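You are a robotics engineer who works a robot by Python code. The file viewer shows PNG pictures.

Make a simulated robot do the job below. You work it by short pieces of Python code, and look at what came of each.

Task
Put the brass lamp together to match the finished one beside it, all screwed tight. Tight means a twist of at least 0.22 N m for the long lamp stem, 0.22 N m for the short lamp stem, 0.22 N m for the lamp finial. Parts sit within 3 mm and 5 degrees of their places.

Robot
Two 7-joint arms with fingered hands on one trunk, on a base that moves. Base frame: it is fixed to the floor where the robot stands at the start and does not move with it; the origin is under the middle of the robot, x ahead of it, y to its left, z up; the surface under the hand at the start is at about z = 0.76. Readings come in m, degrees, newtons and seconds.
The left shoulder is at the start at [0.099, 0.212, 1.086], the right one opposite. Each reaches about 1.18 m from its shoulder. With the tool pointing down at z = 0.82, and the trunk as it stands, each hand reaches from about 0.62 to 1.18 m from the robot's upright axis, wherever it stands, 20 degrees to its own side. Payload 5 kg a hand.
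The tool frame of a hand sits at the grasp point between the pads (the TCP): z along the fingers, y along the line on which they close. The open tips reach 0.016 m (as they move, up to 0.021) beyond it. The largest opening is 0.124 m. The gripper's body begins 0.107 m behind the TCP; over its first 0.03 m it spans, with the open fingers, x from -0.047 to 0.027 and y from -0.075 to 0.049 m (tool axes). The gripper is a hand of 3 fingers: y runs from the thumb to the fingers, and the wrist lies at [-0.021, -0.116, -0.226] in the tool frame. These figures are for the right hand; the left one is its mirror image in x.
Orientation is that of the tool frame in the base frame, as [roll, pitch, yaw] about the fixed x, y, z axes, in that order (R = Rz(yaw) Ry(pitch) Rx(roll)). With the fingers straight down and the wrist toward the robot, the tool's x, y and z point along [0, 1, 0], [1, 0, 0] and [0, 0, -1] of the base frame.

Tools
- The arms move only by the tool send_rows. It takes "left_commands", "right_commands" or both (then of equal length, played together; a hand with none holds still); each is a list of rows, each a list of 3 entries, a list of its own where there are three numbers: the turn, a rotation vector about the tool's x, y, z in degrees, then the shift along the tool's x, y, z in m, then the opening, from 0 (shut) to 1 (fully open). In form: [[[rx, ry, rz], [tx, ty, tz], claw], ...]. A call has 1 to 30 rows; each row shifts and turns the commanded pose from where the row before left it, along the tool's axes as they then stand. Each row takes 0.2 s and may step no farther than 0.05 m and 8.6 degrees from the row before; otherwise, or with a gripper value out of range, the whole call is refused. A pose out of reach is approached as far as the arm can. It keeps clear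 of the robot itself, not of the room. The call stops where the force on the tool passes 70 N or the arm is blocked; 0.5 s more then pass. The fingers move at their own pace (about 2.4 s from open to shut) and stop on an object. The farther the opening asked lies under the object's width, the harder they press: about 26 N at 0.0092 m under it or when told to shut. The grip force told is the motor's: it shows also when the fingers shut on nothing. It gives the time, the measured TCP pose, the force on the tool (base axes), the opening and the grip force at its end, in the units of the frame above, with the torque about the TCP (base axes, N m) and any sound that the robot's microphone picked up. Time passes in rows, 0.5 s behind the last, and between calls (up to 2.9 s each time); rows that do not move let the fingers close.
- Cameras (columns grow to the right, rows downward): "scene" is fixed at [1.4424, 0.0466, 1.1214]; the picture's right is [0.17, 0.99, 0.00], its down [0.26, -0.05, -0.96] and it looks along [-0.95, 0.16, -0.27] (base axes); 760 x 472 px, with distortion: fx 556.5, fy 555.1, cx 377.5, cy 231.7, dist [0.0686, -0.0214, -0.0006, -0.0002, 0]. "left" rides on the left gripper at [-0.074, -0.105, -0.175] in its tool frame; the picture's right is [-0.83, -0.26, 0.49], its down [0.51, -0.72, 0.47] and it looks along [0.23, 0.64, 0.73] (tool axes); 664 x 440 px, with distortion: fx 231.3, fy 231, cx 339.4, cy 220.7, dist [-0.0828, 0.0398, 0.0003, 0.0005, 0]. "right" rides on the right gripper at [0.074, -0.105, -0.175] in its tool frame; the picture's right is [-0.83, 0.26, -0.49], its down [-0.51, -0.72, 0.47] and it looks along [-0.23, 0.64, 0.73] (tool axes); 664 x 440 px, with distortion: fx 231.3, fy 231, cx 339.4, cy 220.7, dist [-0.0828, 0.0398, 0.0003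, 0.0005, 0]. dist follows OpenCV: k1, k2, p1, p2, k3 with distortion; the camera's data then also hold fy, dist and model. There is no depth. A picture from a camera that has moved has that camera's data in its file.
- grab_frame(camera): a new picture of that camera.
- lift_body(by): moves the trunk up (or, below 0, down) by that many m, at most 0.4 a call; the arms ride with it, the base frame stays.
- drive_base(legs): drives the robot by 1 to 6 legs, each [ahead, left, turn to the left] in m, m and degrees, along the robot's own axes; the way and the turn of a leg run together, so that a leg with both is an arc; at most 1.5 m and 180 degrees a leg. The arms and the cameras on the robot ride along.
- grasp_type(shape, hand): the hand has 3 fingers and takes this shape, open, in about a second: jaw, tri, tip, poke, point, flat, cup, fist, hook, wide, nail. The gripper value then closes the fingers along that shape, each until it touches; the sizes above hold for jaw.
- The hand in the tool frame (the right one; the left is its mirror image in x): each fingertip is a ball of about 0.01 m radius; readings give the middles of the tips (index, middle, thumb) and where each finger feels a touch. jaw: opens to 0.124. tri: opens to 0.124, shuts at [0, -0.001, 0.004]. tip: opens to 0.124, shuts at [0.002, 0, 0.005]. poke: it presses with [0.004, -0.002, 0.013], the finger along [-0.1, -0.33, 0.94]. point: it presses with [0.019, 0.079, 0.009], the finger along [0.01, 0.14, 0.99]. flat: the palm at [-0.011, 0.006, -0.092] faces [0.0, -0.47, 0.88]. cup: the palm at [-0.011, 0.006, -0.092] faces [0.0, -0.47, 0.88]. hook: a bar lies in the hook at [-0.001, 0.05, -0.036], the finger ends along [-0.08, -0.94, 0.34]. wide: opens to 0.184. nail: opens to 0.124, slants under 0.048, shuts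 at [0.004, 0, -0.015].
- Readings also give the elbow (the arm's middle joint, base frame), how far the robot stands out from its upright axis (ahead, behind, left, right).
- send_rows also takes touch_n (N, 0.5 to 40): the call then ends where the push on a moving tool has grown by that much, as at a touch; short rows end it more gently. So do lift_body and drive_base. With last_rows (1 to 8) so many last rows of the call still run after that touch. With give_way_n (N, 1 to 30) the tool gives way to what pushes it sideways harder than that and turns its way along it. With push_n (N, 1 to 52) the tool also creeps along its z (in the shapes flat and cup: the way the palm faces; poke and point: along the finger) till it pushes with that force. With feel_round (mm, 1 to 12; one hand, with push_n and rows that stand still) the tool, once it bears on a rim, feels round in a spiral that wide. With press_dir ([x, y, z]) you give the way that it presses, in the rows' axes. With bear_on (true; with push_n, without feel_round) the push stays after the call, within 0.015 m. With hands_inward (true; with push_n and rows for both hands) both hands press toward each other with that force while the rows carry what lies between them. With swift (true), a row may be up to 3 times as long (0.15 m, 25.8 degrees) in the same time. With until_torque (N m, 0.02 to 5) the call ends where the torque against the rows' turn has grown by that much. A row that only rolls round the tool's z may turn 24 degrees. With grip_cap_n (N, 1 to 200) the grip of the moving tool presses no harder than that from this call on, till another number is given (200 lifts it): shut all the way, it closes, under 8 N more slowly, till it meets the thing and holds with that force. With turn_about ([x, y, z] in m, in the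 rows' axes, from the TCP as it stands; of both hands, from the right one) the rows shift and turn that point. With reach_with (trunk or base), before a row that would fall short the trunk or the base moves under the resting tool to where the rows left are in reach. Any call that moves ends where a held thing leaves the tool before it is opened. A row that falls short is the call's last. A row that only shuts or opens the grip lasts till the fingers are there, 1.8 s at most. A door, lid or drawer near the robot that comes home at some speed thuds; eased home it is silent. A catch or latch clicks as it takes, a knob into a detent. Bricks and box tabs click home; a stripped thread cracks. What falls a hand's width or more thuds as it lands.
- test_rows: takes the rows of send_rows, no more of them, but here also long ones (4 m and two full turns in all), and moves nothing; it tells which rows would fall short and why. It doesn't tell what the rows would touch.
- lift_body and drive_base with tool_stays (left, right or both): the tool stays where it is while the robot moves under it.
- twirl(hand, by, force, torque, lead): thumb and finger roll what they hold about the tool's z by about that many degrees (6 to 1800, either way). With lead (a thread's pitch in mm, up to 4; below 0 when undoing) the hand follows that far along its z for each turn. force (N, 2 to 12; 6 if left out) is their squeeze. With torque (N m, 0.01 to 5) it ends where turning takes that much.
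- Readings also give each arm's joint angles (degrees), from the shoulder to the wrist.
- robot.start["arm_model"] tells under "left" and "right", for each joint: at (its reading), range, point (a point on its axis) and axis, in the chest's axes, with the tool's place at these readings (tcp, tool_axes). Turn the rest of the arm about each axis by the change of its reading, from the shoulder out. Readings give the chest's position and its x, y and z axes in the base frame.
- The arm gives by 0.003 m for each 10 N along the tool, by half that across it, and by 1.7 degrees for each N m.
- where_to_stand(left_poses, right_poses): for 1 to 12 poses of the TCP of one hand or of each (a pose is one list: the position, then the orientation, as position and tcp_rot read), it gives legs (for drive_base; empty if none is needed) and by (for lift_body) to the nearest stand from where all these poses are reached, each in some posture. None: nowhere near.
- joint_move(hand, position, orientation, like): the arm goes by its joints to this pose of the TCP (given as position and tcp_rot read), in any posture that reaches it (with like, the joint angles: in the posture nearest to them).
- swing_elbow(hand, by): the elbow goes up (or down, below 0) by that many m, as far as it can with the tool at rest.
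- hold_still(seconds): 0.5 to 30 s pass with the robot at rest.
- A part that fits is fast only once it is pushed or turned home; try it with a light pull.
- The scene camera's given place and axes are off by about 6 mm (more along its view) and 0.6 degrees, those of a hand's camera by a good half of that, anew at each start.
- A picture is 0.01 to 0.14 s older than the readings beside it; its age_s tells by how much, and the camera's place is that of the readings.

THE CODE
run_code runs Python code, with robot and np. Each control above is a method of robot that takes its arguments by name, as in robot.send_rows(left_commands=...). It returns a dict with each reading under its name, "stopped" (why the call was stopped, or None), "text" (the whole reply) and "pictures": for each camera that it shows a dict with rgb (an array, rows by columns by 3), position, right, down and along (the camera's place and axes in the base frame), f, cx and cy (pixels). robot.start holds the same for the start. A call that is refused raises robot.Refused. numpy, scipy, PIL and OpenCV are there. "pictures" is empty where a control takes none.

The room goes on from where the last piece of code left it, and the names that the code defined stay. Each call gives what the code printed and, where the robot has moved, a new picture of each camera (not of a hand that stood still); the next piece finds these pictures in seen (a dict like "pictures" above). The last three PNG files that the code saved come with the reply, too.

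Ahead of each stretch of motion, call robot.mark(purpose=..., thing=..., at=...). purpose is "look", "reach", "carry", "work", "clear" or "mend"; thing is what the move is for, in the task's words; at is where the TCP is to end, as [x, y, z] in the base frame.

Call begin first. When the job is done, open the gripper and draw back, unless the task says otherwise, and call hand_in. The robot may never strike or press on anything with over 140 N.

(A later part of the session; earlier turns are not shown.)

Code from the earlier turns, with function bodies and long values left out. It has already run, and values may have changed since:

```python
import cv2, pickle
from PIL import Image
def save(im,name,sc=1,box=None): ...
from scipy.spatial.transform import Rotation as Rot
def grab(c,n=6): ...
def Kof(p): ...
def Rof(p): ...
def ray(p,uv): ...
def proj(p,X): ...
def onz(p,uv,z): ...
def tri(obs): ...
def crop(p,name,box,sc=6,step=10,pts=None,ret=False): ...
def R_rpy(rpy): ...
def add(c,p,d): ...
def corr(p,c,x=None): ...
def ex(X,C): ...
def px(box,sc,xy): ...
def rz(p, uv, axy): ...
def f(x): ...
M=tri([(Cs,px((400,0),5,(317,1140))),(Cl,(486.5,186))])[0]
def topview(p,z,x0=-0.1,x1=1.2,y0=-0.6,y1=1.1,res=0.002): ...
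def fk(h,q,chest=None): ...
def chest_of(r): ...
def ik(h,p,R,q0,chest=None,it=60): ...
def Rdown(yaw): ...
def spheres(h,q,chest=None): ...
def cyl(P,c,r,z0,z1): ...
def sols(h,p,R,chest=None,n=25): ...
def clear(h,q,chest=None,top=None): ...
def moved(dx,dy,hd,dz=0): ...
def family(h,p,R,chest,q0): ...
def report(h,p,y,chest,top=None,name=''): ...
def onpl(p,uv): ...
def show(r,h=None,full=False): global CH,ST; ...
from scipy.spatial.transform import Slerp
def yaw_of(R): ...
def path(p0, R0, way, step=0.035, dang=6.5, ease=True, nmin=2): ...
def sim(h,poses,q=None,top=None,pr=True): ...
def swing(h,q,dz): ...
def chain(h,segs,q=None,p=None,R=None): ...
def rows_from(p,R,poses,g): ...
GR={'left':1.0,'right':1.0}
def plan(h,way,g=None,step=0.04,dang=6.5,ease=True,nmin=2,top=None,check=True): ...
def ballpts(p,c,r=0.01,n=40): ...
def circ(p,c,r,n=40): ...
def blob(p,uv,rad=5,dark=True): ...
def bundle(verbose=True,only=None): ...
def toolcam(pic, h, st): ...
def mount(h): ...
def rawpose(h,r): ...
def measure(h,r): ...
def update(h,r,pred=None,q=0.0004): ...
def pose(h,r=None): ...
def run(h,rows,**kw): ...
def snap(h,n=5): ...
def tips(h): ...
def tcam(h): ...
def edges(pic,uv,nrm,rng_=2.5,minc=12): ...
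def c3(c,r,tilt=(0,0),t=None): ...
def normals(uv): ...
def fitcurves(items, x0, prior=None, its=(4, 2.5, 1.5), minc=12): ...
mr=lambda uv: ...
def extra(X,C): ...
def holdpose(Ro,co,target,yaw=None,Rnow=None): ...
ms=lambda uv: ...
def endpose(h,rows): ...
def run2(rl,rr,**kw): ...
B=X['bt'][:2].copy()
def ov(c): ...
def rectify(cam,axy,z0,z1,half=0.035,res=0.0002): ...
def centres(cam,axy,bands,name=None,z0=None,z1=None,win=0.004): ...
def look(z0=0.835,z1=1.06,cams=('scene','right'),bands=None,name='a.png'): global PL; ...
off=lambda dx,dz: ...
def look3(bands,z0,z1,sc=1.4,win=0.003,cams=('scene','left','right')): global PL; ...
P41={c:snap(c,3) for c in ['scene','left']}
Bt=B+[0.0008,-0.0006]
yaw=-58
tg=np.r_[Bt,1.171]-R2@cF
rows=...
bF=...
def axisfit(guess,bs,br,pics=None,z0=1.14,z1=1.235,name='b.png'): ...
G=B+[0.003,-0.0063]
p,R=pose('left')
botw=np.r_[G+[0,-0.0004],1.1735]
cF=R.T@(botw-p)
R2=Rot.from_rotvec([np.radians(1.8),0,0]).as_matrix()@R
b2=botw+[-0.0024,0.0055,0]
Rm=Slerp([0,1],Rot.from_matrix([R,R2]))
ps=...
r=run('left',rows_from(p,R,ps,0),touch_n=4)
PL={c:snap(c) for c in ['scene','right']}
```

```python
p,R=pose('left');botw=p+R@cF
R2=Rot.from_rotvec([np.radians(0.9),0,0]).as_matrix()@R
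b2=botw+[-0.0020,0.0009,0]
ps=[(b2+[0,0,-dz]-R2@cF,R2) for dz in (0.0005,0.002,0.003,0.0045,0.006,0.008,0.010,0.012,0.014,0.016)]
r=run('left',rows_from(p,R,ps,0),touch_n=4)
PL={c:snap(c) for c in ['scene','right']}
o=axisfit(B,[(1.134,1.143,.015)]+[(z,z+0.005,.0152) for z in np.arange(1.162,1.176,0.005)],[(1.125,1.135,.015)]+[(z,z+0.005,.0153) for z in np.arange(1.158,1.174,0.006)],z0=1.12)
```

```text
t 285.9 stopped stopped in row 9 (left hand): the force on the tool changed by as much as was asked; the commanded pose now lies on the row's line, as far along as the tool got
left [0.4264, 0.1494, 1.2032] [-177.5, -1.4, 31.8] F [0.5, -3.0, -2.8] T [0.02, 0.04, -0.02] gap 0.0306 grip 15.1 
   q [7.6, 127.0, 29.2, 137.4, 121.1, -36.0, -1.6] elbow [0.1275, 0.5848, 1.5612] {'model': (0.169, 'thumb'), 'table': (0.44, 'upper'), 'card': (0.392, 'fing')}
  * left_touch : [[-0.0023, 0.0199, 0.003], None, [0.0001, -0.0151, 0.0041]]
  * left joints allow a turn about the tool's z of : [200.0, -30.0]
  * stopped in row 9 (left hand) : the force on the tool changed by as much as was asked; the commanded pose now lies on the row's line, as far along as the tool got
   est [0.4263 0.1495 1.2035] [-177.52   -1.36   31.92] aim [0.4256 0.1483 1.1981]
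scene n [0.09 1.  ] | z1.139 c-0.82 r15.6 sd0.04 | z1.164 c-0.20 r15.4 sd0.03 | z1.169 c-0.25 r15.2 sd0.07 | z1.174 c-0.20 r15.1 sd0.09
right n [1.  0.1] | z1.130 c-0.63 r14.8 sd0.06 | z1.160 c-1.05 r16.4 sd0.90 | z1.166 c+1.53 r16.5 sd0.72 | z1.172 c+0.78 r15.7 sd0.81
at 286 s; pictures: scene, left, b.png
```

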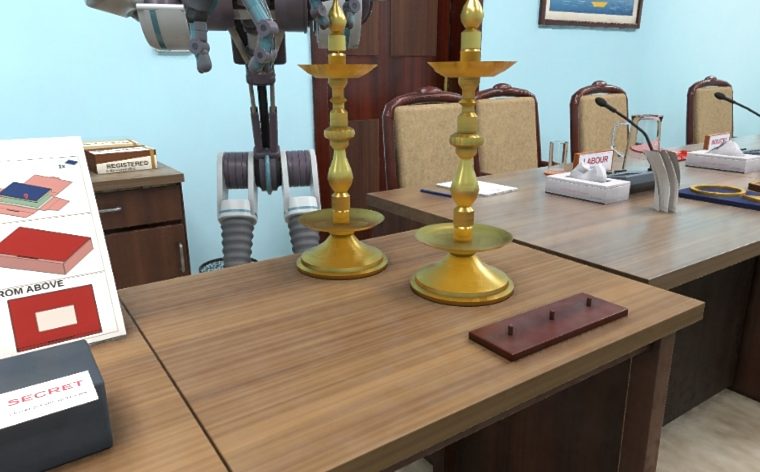

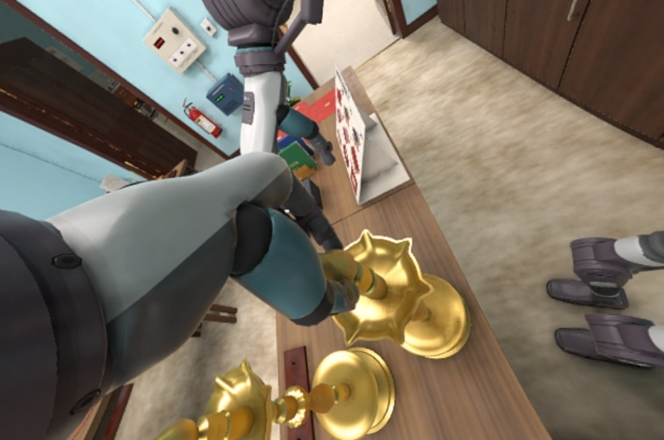

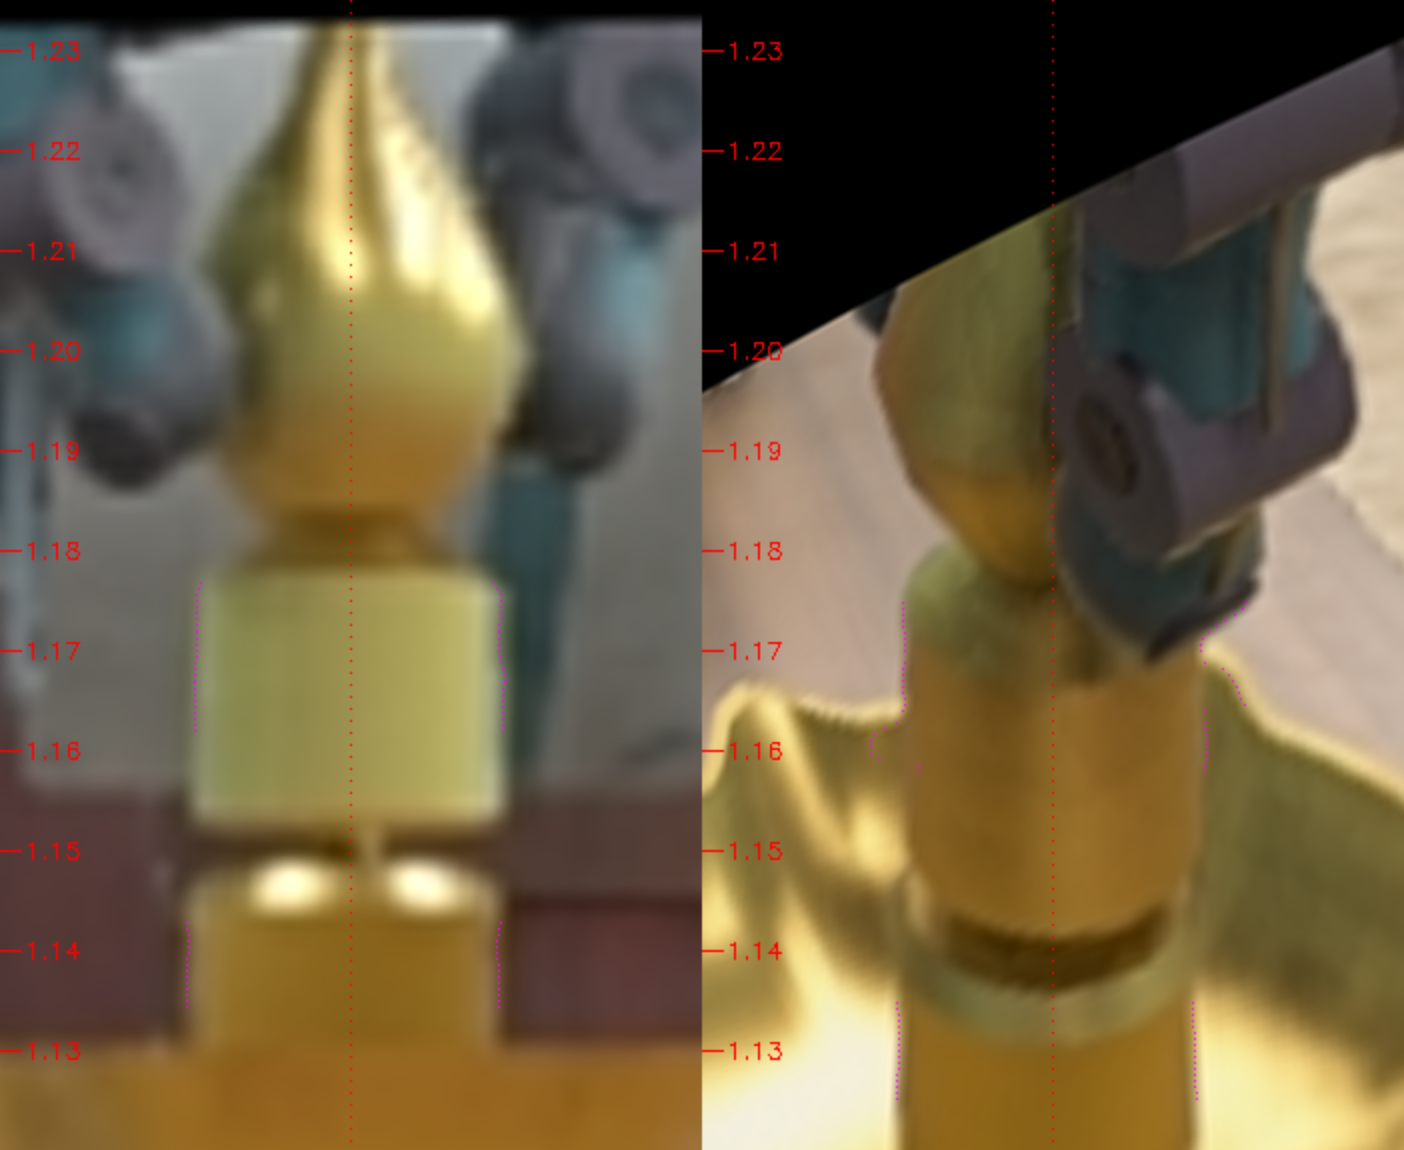

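```python
def bulb(pic,z):
    tc=tcam('left');tc['rgb']=pic['rgb']
    x,sd,res,E=fitcurves([(tc,lambda x:c3([x[0],x[1],z],0.0177),lambda uv:(uv[:,0]>341)&(uv[:,1]<277))],[-0.001,0.001],its=(3,2,1.5),minc=4)
    return x,res,E[0]
Pn=snap('left');p,R=pose('left');zb=p[2]-1.2012
xa,ra,Ea=bulb(P41['left'],0.0032);xb,rb,Eb=bulb(Pn,zb);print(xa,ra,xb,rb,zb)
cur=np.r_[np.array([-0.0008,0.0])+(xb-xa),zb];cw=p+R@cur;print('bulb in tool',cur,'world',cw)
Image.fromarray(np.hstack([crop(P41['left'],'',(305,230,385,310),8,pts=Ea,ret=True),crop(Pn,'',(305,230,385,310),8,pts=Eb,ret=True)])).save('a.png')
```

```text
[-0.0018 -0.0009] 0.3595744442187522 [-0.0028 -0.0015] 0.25073335814126657 0.0022507260889574887
bulb in tool [-0.0018 -0.0006  0.0023] world [0.4244 0.1491 1.2012]
at 286 s; pictures: a.png
```

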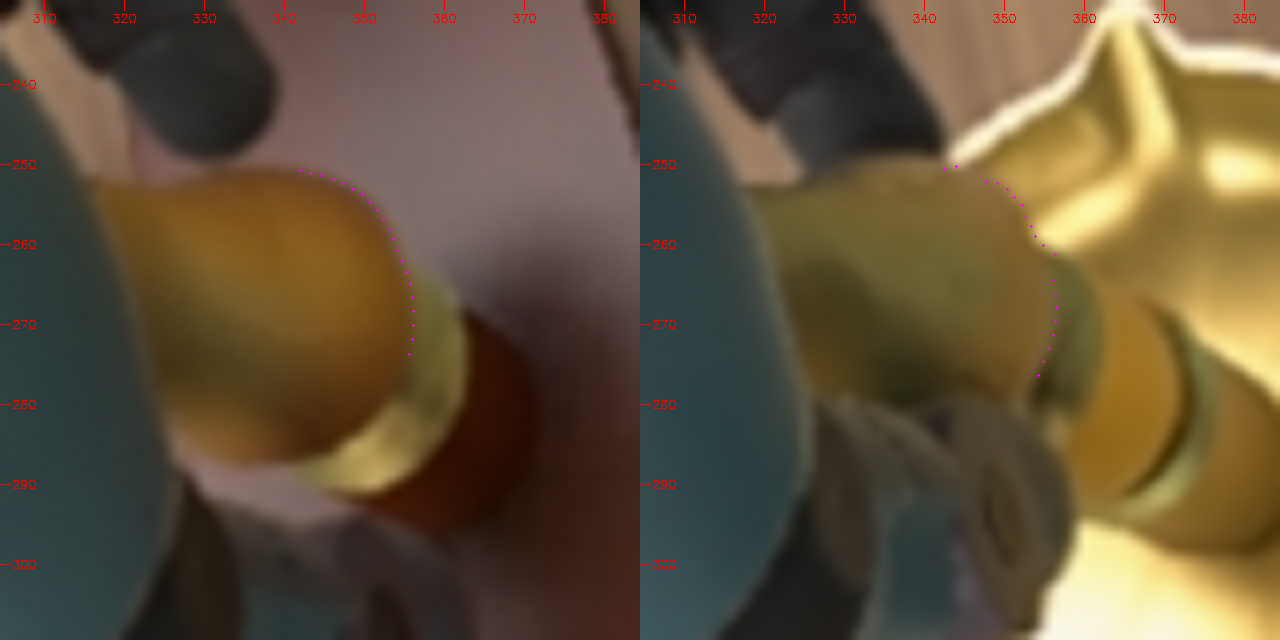

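```python
print(pose('left'), cur, cw, B, M)
```

```text
(array([0.4263, 0.1495, 1.2035]), array([[ 0.8485,  0.5292, -0.0027],
       [ 0.5286, -0.8474,  0.0493],
       [ 0.0238, -0.0432, -0.9988]])) [-0.0018 -0.0006  0.0023] [0.4244 0.1491 1.2012] [0.4263 0.1453] [0.5763 0.3373 0.8675]
at 286 s; pictures: none, as the robot has not moved
```

```python
PL={c:snap(c) for c in ['scene','left','right']}
Image.fromarray(PL['scene']['rgb'].astype(np.uint8)).resize((1520,944)).save('s.png')
Image.fromarray(PL['left']['rgb'].astype(np.uint8)).resize((1328,880)).save('l.png')
Image.fromarray(PL['right']['rgb'].astype(np.uint8)).resize((1328,880)).save('r.png')
print(ST['text'])
print(tips('left'),GR)
```

```text
time_s: 285.9
left_position: [0.4264, 0.1494, 1.2032]
left_tcp_rot: [-177.5, -1.4, 31.8]
left_contact_force: [0.5, -3.0, -2.8]
left_wrist_torque: [0.02, 0.04, -0.02]
left_finger_gap: 0.0306
left_gripper_force: 15.1
left_shape: tip
left_fingertips: [[-0.0017, 0.0267, 0.0042], [0.013, -0.0021, -0.0711], [-0.0014, -0.0224, 0.0033]]
left_touch: [[-0.0023, 0.0199, 0.003], -, [0.0001, -0.0151, 0.0041]]
left_joint angles: [7.6, 127.0, 29.2, 137.4, 121.1, -36.0, -1.6]
left_elbow: [0.1275, 0.5848, 1.5612]
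right_position: [0.5609, -0.0198, 1.1301]
right_tcp_rot: [179.9, 0.0, 150.1]
right_contact_force: [-0.2, -0.3, 0.2]
right_wrist_torque: [-0.02, -0.03, -0.01]
right_finger_gap: 0.0713
right_gripper_force: 0.0
right_shape: tri
right_fingertips: [[0.0117, 0.0471, 0.0055], [-0.0128, 0.0458, 0.0052], [0.0002, -0.0478, 0.0021]]
right_joint angles: [129.8, 47.3, -99.5, 120.1, -87.9, 50.8, -165.0]
right_elbow: [0.3531, -0.5397, 1.3746]
left joints allow a turn about the tool's z of: [200.0, -30.0]
trunk travel left (down, up): [-0.471, 0.092]
robot x, y, heading: [-0.0483, -0.0049, 0.2]
stands out: [0.675, 0.26, 0.675, 0.621]
chest position: [-0.0052, 0.0, 1.2881]
chest axes: [[0.9176, 0.0002, -0.3975], [0.0, 1.0, 0.0004], [0.3975, -0.0004, 0.9176]]
stopped in row 9 (left hand): the force on the tool changed by as much as was asked; the commanded pose now lies on the row's line, as far along as the tool got
[[0.4389 0.1261 1.1981]
 [0.4364 0.1546 1.2749]
 [0.4132 0.1679 1.2011]] {'left': 0.0, 'right': 0.6}
at 286 s; pictures: s.png, l.png, r.png
```

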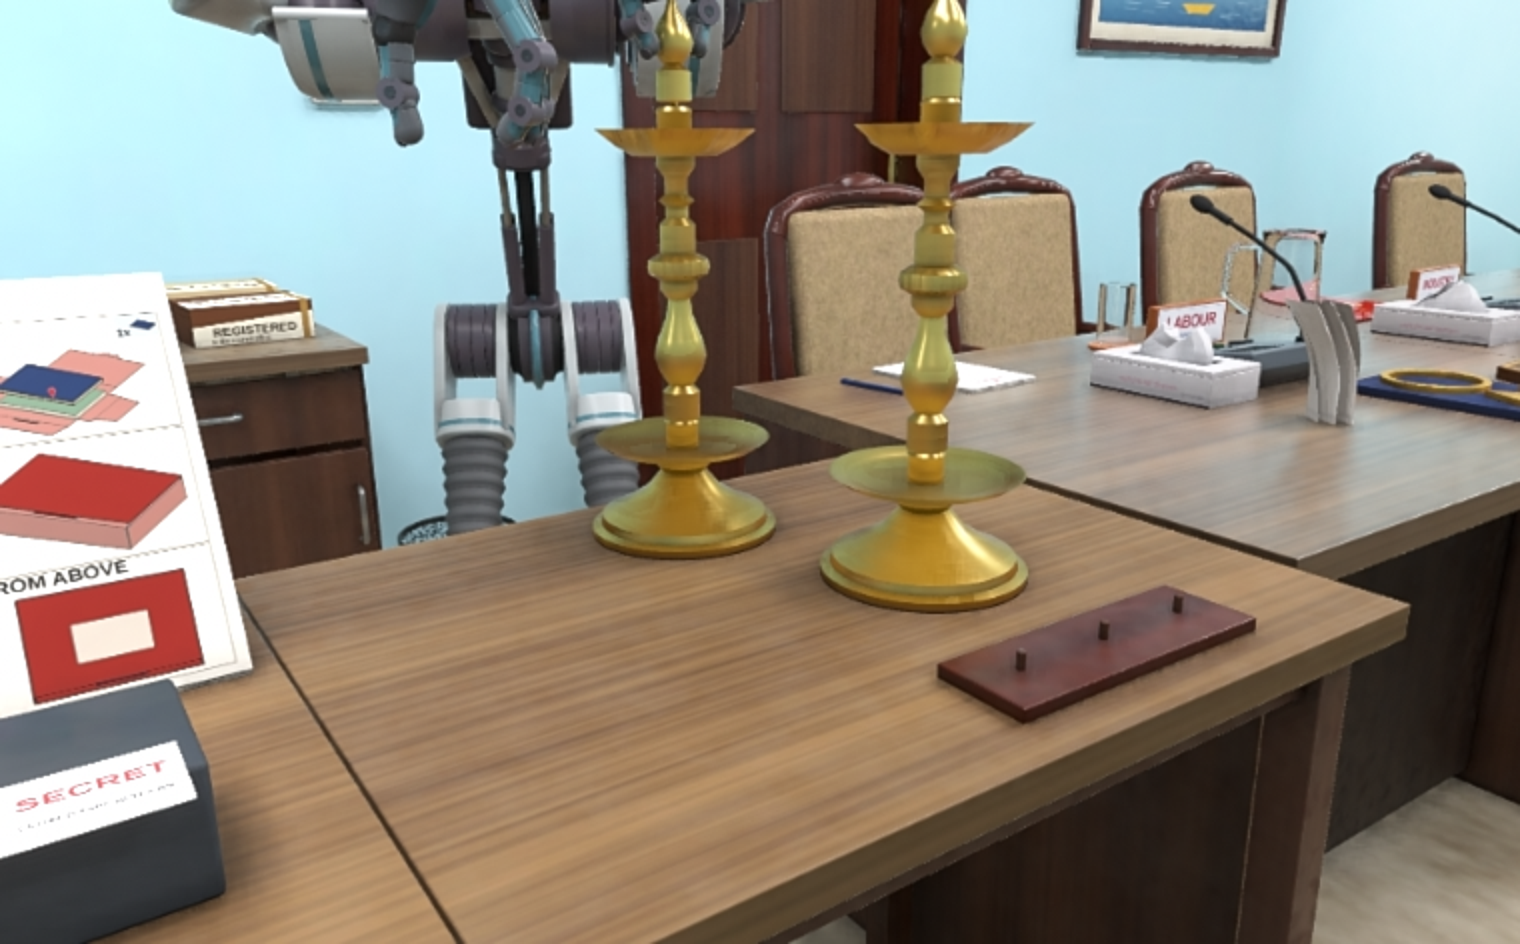

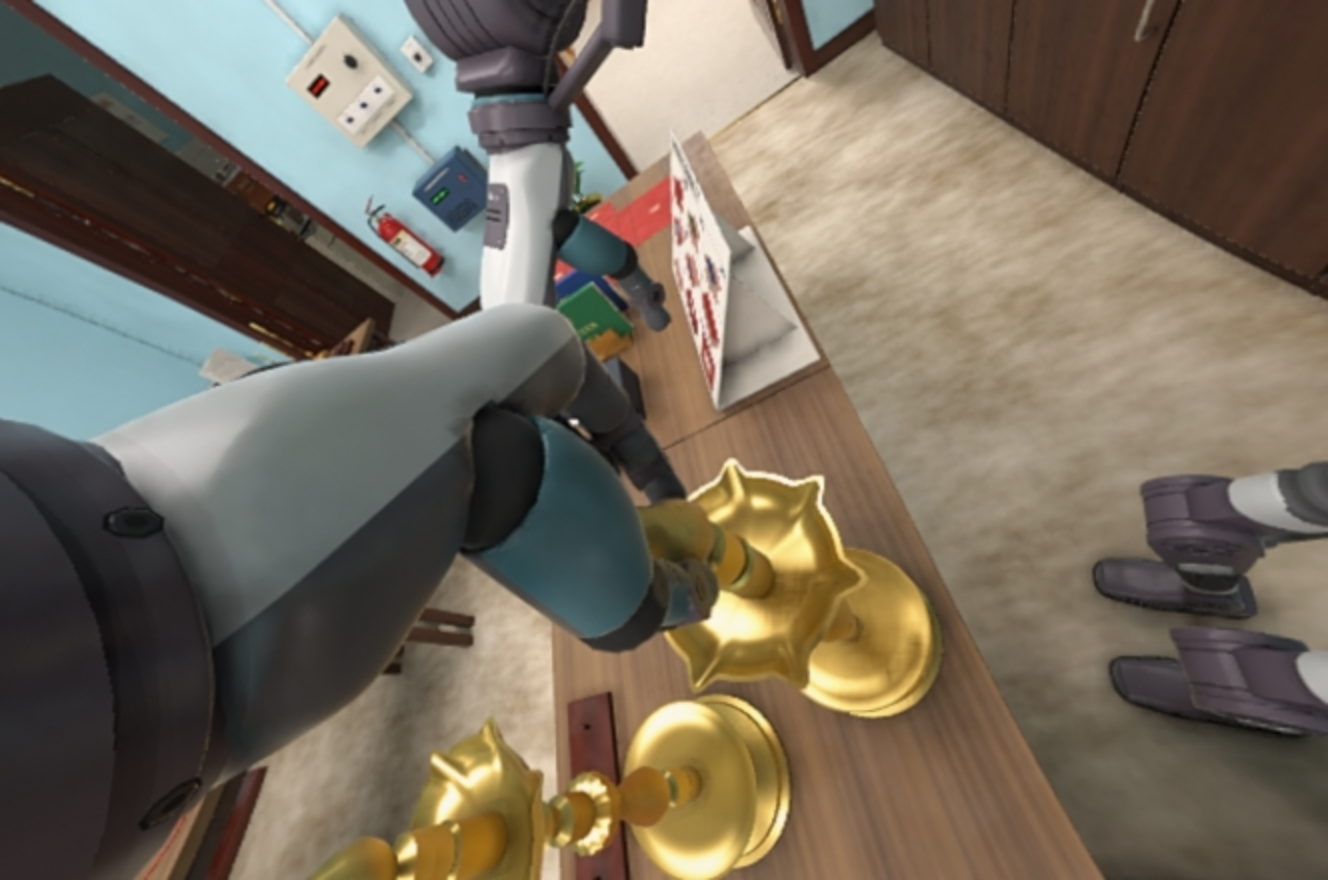

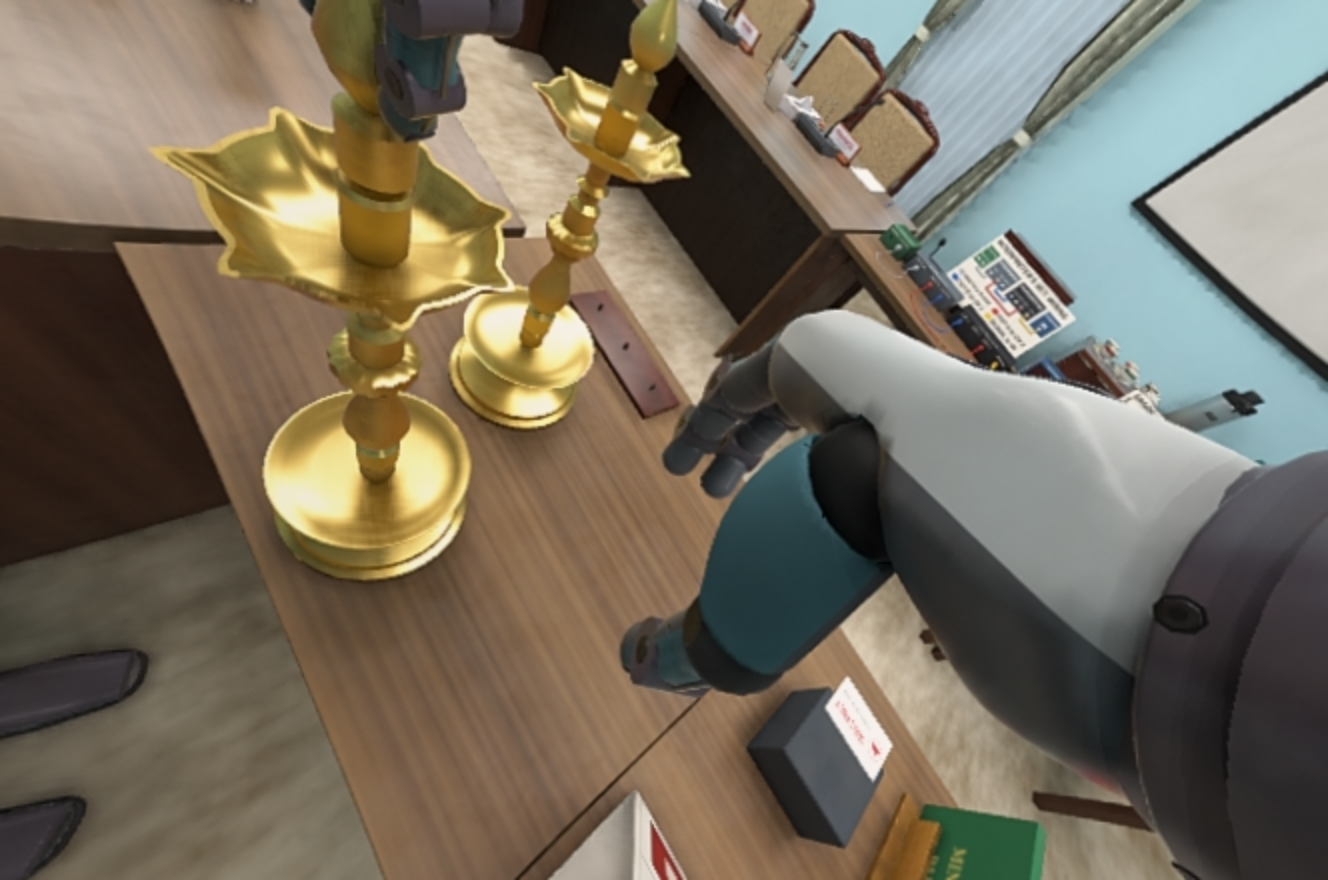

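```python
robot.mark(purpose='work',thing='lamp finial',at=[0.426,0.147,1.2])
p,R=pose('left')
c_t=np.array([-0.0015,0.0012,0.0023]); cw=p+R@c_t
R1=Rdown(-58); p1=cw-R1@np.array([-0.001,0,0.0036]); print(cw,p1)
sl=Slerp([0,1],Rot.from_matrix([R,R1]))
ps=[(p,R)]+[(p+(p1-p)*a,sl(a).as_matrix()) for a in (0.5,1.0)]
rows=rows_from(p,R,ps,0.32);print(rows)
r=run('left',rows)
print(r['left_fingertips'],r.get('left_touch'))
look3({'scene':[(1.156,1.172,0.0145),(1.135,1.145,0.0145)],'right':[(1.135,1.143,0.0145)]},1.11,1.24)
```

```text
[0.4256 0.1478 1.2011] [0.4265 0.1483 1.2047]
[[[0.0, 0.0, 0.0], [0.0, 0.0, 0.0], 0.32], [[-1.2385, -0.6819, -0.0231], [-0.000207, 0.000522, -0.000636], 0.32], [[-1.2385, -0.6819, -0.0231], [-0.000215, 0.000536, -0.000622], 0.32]]
t 287.6 stopped None
left [0.4254, 0.148, 1.2036] [180.0, 0.1, 31.9] F [0.3, 0.9, 0.8] T [-0.02, -0.01, 0.02] gap 0.0407 grip 0.0 
   q [7.4, 124.6, 29.2, 137.5, 121.6, -35.3, -2.5] elbow [0.1202, 0.5958, 1.5453] {'model': (0.168, 'hand'), 'table': (0.441, 'upper'), 'card': (0.394, 'fing')}
  * left joints allow a turn about the tool's z of : [200.0, -20.0]
   est [0.4262 0.1482 1.2046] [179.98   0.05  31.97] aim [0.4265 0.1483 1.2047]
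[[-0.0011, 0.0305, 0.0047], [0.0132, -0.0039, -0.0592], [0.0006, -0.0308, 0.0029]] None
scene n [0.09 1.  ] | z1.164 c-0.30 r15.4 sd0.05 | z1.140 c-0.91 r15.5 sd0.10
left n [-0.4  -0.91] 
right n [1.  0.1] | z1.139 c+0.03 r14.5 sd0.92
at 288 s; pictures: scene, left, a.png
```

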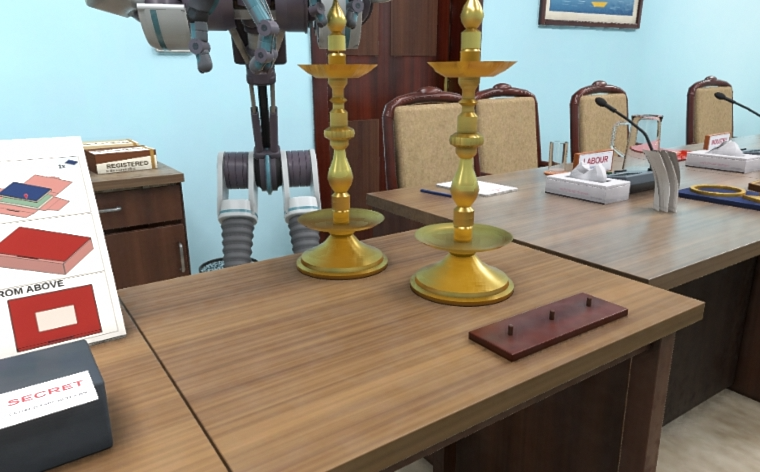

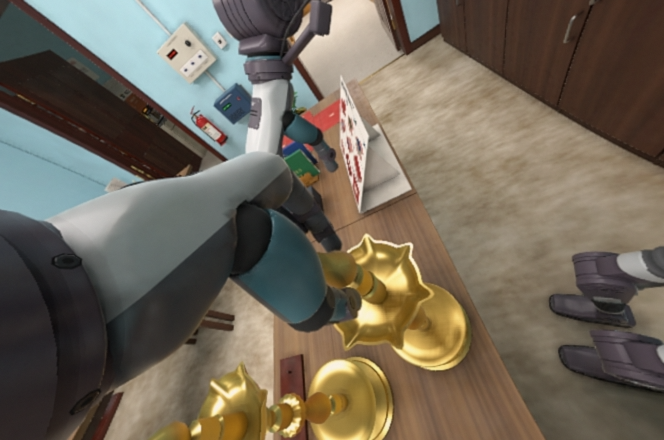

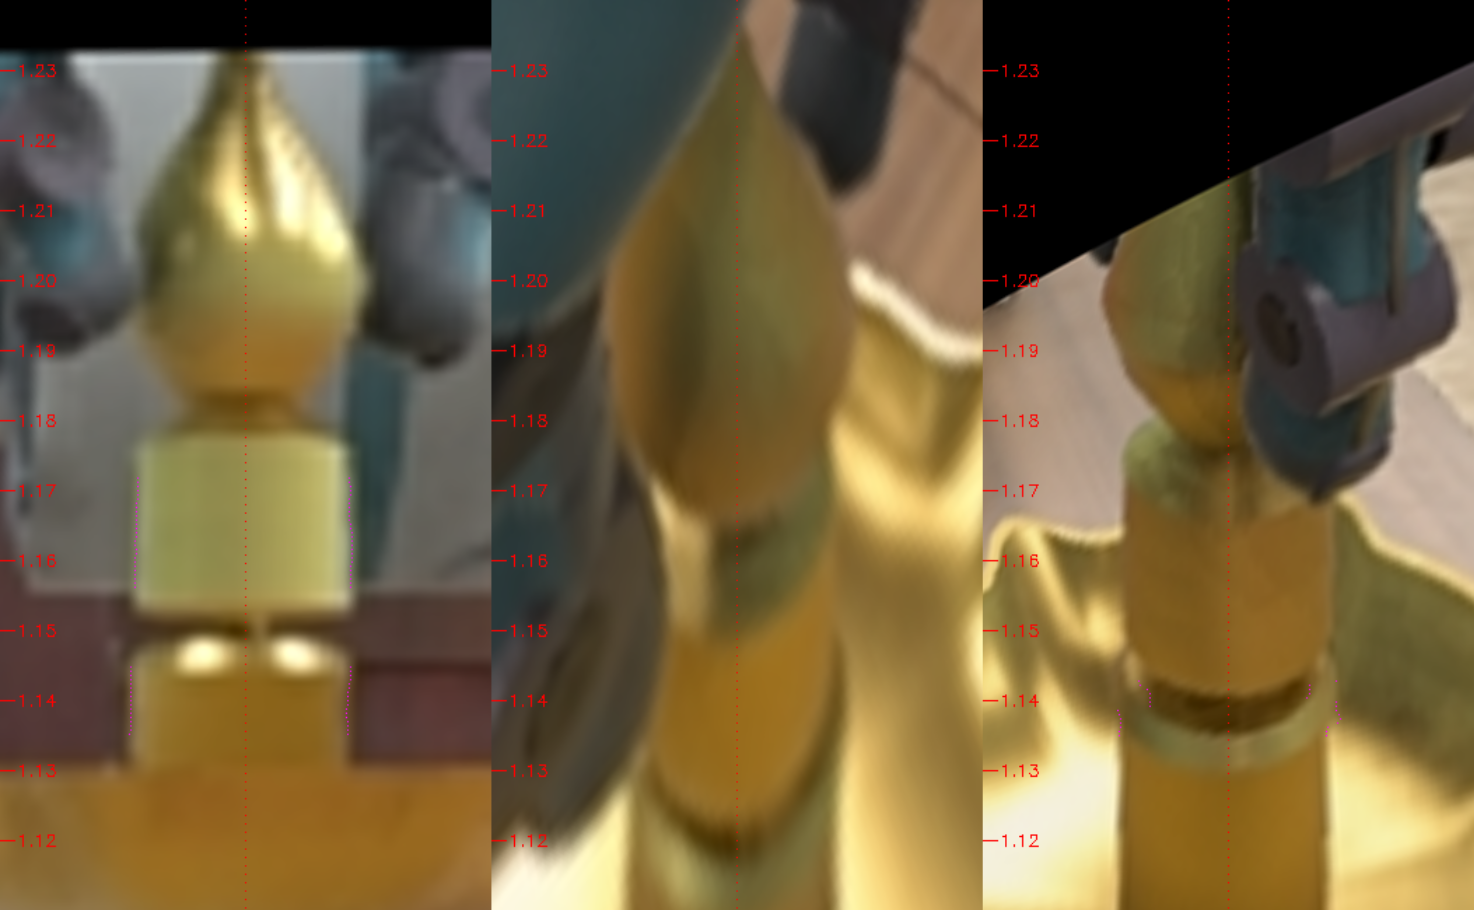

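```python
robot.mark(purpose='work',thing='lamp finial',at=[0.426,0.148,1.199])
r=robot.twirl(hand='left',by=1020,force=8,torque=0.15,lead=1.9)
show(r,'left');update('left',r);print(r['text'].split('\n')[-3:]);print(r['left_fingertips'])
look3({'scene':[(1.152,1.168,0.0150),(1.135,1.143,0.0150)]},1.11,1.24)
```

```text
t 360.8 stopped the twist at the wrist rose to the torque asked for
left [0.4263, 0.1464, 1.1988] [-179.7, -0.3, 34.0] F [-0.4, -1.2, 0.6] T [0.02, -0.03, 0.01] gap 0.0509 grip 0.1 
   q [7.7, 125.6, 28.3, 138.2, 118.8, -34.0, 1.6] elbow [0.1244, 0.5914, 1.5522] {'model': (0.167, 'hand'), 'table': (0.44, 'upper'), 'card': (0.39, 'fing')}
  * fingers rolled : 1017.0
  * strokes : 29
['fingers rolled: 1017.0', 'strokes: 29', 'stopped: the twist at the wrist rose to the torque asked for']
[[0.0001, 0.0361, 0.0056], [0.012, -0.0035, -0.0573], [-0.0005, -0.0373, 0.0035]]
scene n [0.09 1.  ] | z1.160 c-0.39 r15.4 sd0.06 | z1.139 c-0.91 r15.5 sd0.07
left n [-0.35 -0.94] 
right n [1.  0.1]
at 361 s; pictures: scene, left, a.png
```

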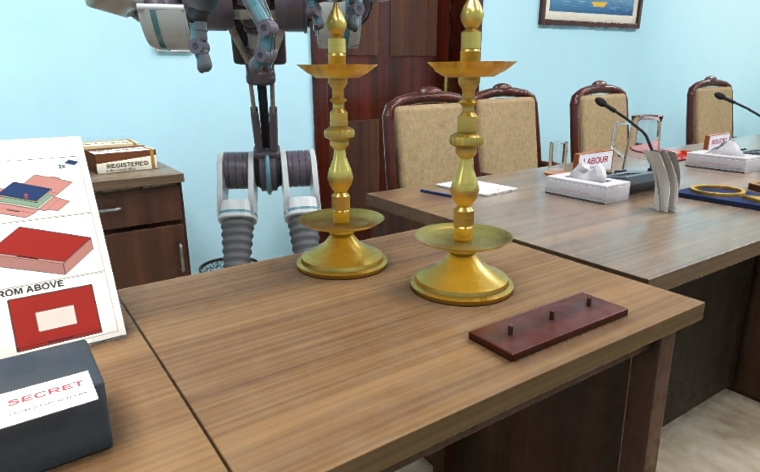

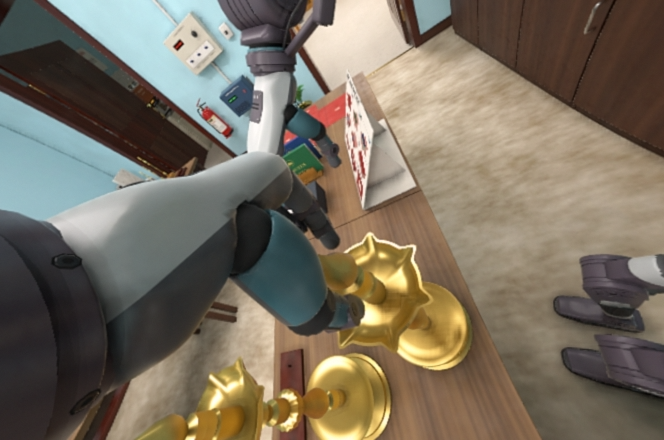

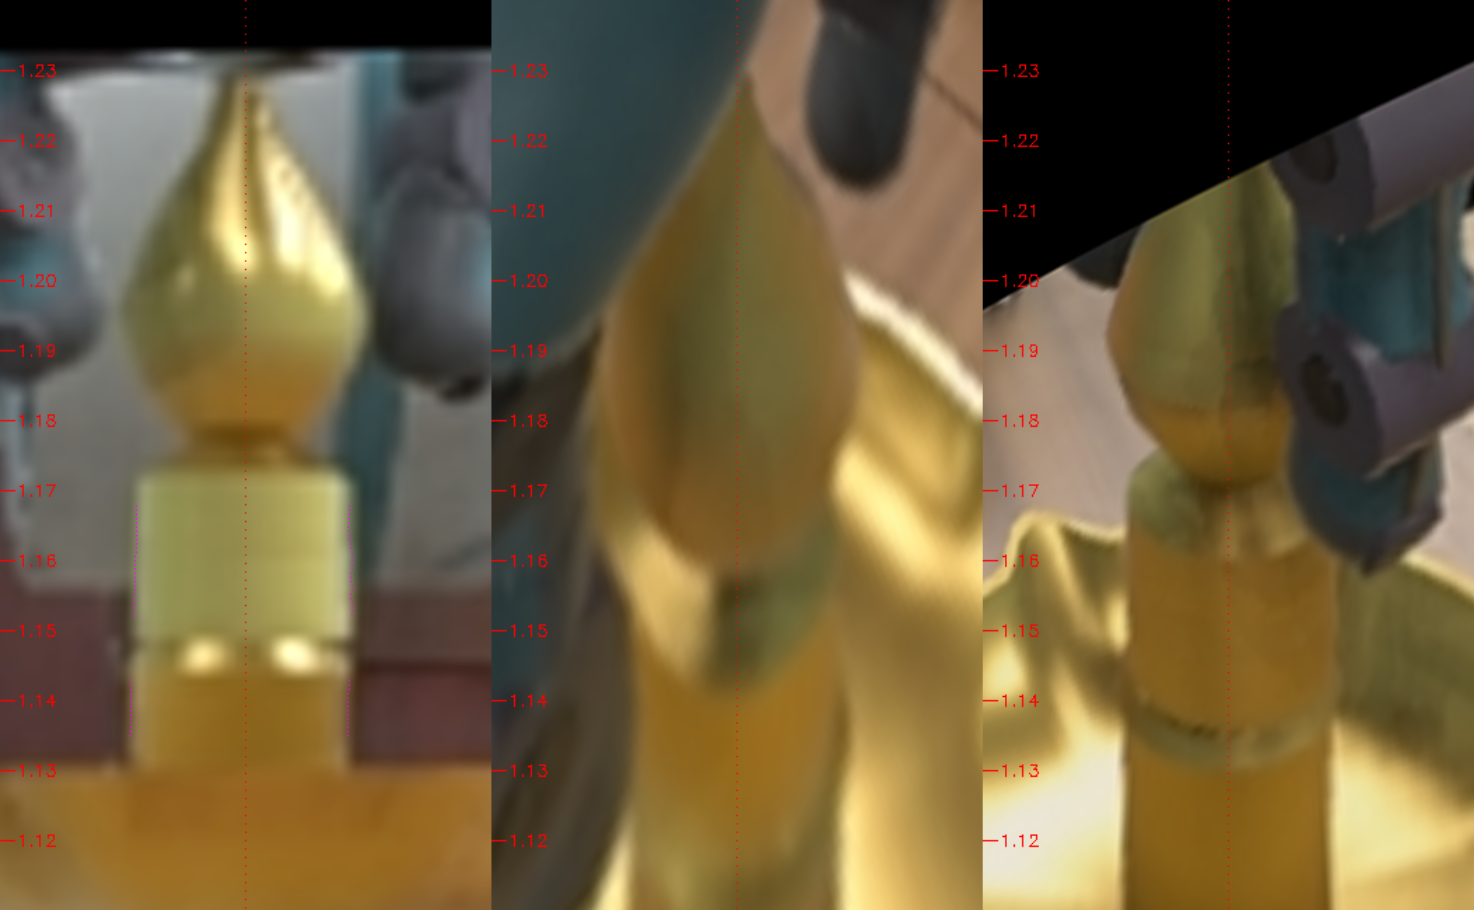

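```python
robot.mark(purpose='work',thing='lamp finial',at=[0.426,0.146,1.199])
r=run('left',[[[0,0,0],[0,0,0],0.0]]*2,grip_cap_n=24)
print(r['left_fingertips'],r.get('left_touch'))
T0=np.array(r['left_wrist_torque']);y0=r['left_tcp_rot'][2]
ft=np.array(r['left_fingertips']);cx=(ft[0]+ft[2])/2;print(cx)
```

```text
t 362.9 stopped None
left [0.4263, 0.1464, 1.1998] [-179.7, -0.3, 34.1] F [0.8, -2.8, 0.8] T [0.02, 0.01, 0.02] gap 0.0285 grip 24.2 
   q [7.8, 125.7, 28.3, 138.2, 118.7, -34.0, 1.8] elbow [0.1221, 0.5898, 1.5551] {'model': (0.166, 'hand'), 'table': (0.44, 'upper'), 'card': (0.391, 'fing')}
  * left_mean force : [0.58, -0.85, -0.04]
  * left_touch : [[-0.0012, 0.0178, 0.0052], None, [0.0005, -0.0172, 0.0058]]
  * right_mean force : [0.11, 0.18, -0.03]
  * left joints allow a turn about the tool's z of : [200.0, -20.0]
   est [0.4267 0.147  1.1997] [-179.73   -0.3    34.09] aim [0.4261 0.1467 1.1995]
[[-0.0024, 0.0237, 0.005], [0.0123, -0.0055, -0.0664], [-0.0005, -0.0246, 0.003]] [[-0.0012, 0.0178, 0.0052], None, [0.0005, -0.0172, 0.0058]]
[-0.0014 -0.0005  0.004 ]
at 363 s; pictures: scene, left
```

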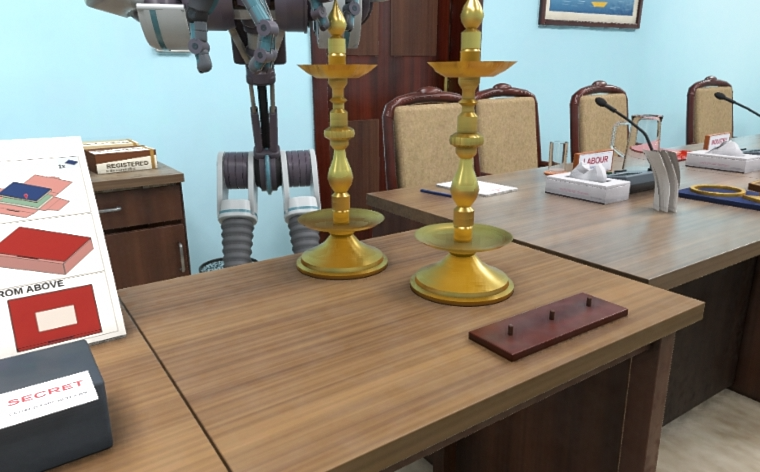

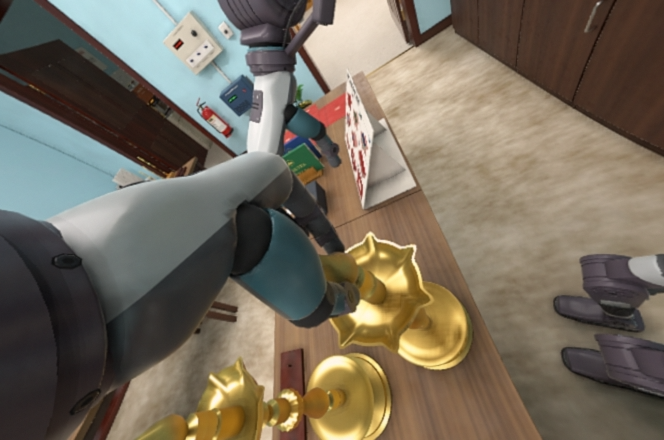

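```python
PRE={c:snap(c) for c in ['scene','right']}
r=run('left',[[[0,0,1.5],[0,0,0],0.0]]*24,until_torque=0.33,turn_about=[-0.001,0,0])
print(r['left_fingertips'],r.get('left_touch'),'turned',y0-r['left_tcp_rot'][2])
look3({'scene':[(1.152,1.168,0.0150),(1.135,1.143,0.0150)]},1.11,1.24)
Image.fromarray(np.hstack([PRE['right']['rgb'][:300,50:360],PL['right']['rgb'][:300,50:360]]).astype(np.uint8)).resize((1550,750)).save('r.png')
```

```text
t 368.4 stopped stopped in row 17 (left hand): the torque grew by the amount asked; the commanded pose is now the measured one
left [0.4264, 0.1464, 1.2001] [-179.2, -0.3, 12.0] F [0.5, 0.3, 0.0] T [0.04, 0.03, 0.29] gap 0.0275 grip 23.7 
   q [-5.1, 120.6, 41.1, 132.2, 132.3, -45.3, -29.0] elbow [0.1618, 0.6107, 1.4987] {'model': (0.155, 'thumb'), 'table': (0.44, 'upper'), 'card': (0.389, 'fing')}
  * left_touch : [[-0.001, 0.0175, 0.0056], None, [-0.0018, -0.0175, 0.0056]]
  * left joints allow a turn about the tool's z of : [180.0, -50.0]
  * stopped in row 17 (left hand) : the torque grew by the amount asked; the commanded pose is now the measured one
   est [0.427  0.1473 1.2002] [-179.21   -0.3    11.88] aim [0.4267 0.147  1.1997]
[[-0.0011, 0.0238, 0.0059], [0.0117, -0.0033, -0.0725], [-0.002, -0.0256, 0.0035]] [[-0.001, 0.0175, 0.0056], None, [-0.0018, -0.0175, 0.0056]] turned 22.1
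scene n [0.09 1.  ] | z1.160 c-0.35 r15.4 sd0.08 | z1.139 c-0.90 r15.5 sd0.07
left n [-0.68 -0.74] 
right n [1.  0.1]
at 368 s; pictures: scene, left, a.png, r.png
```

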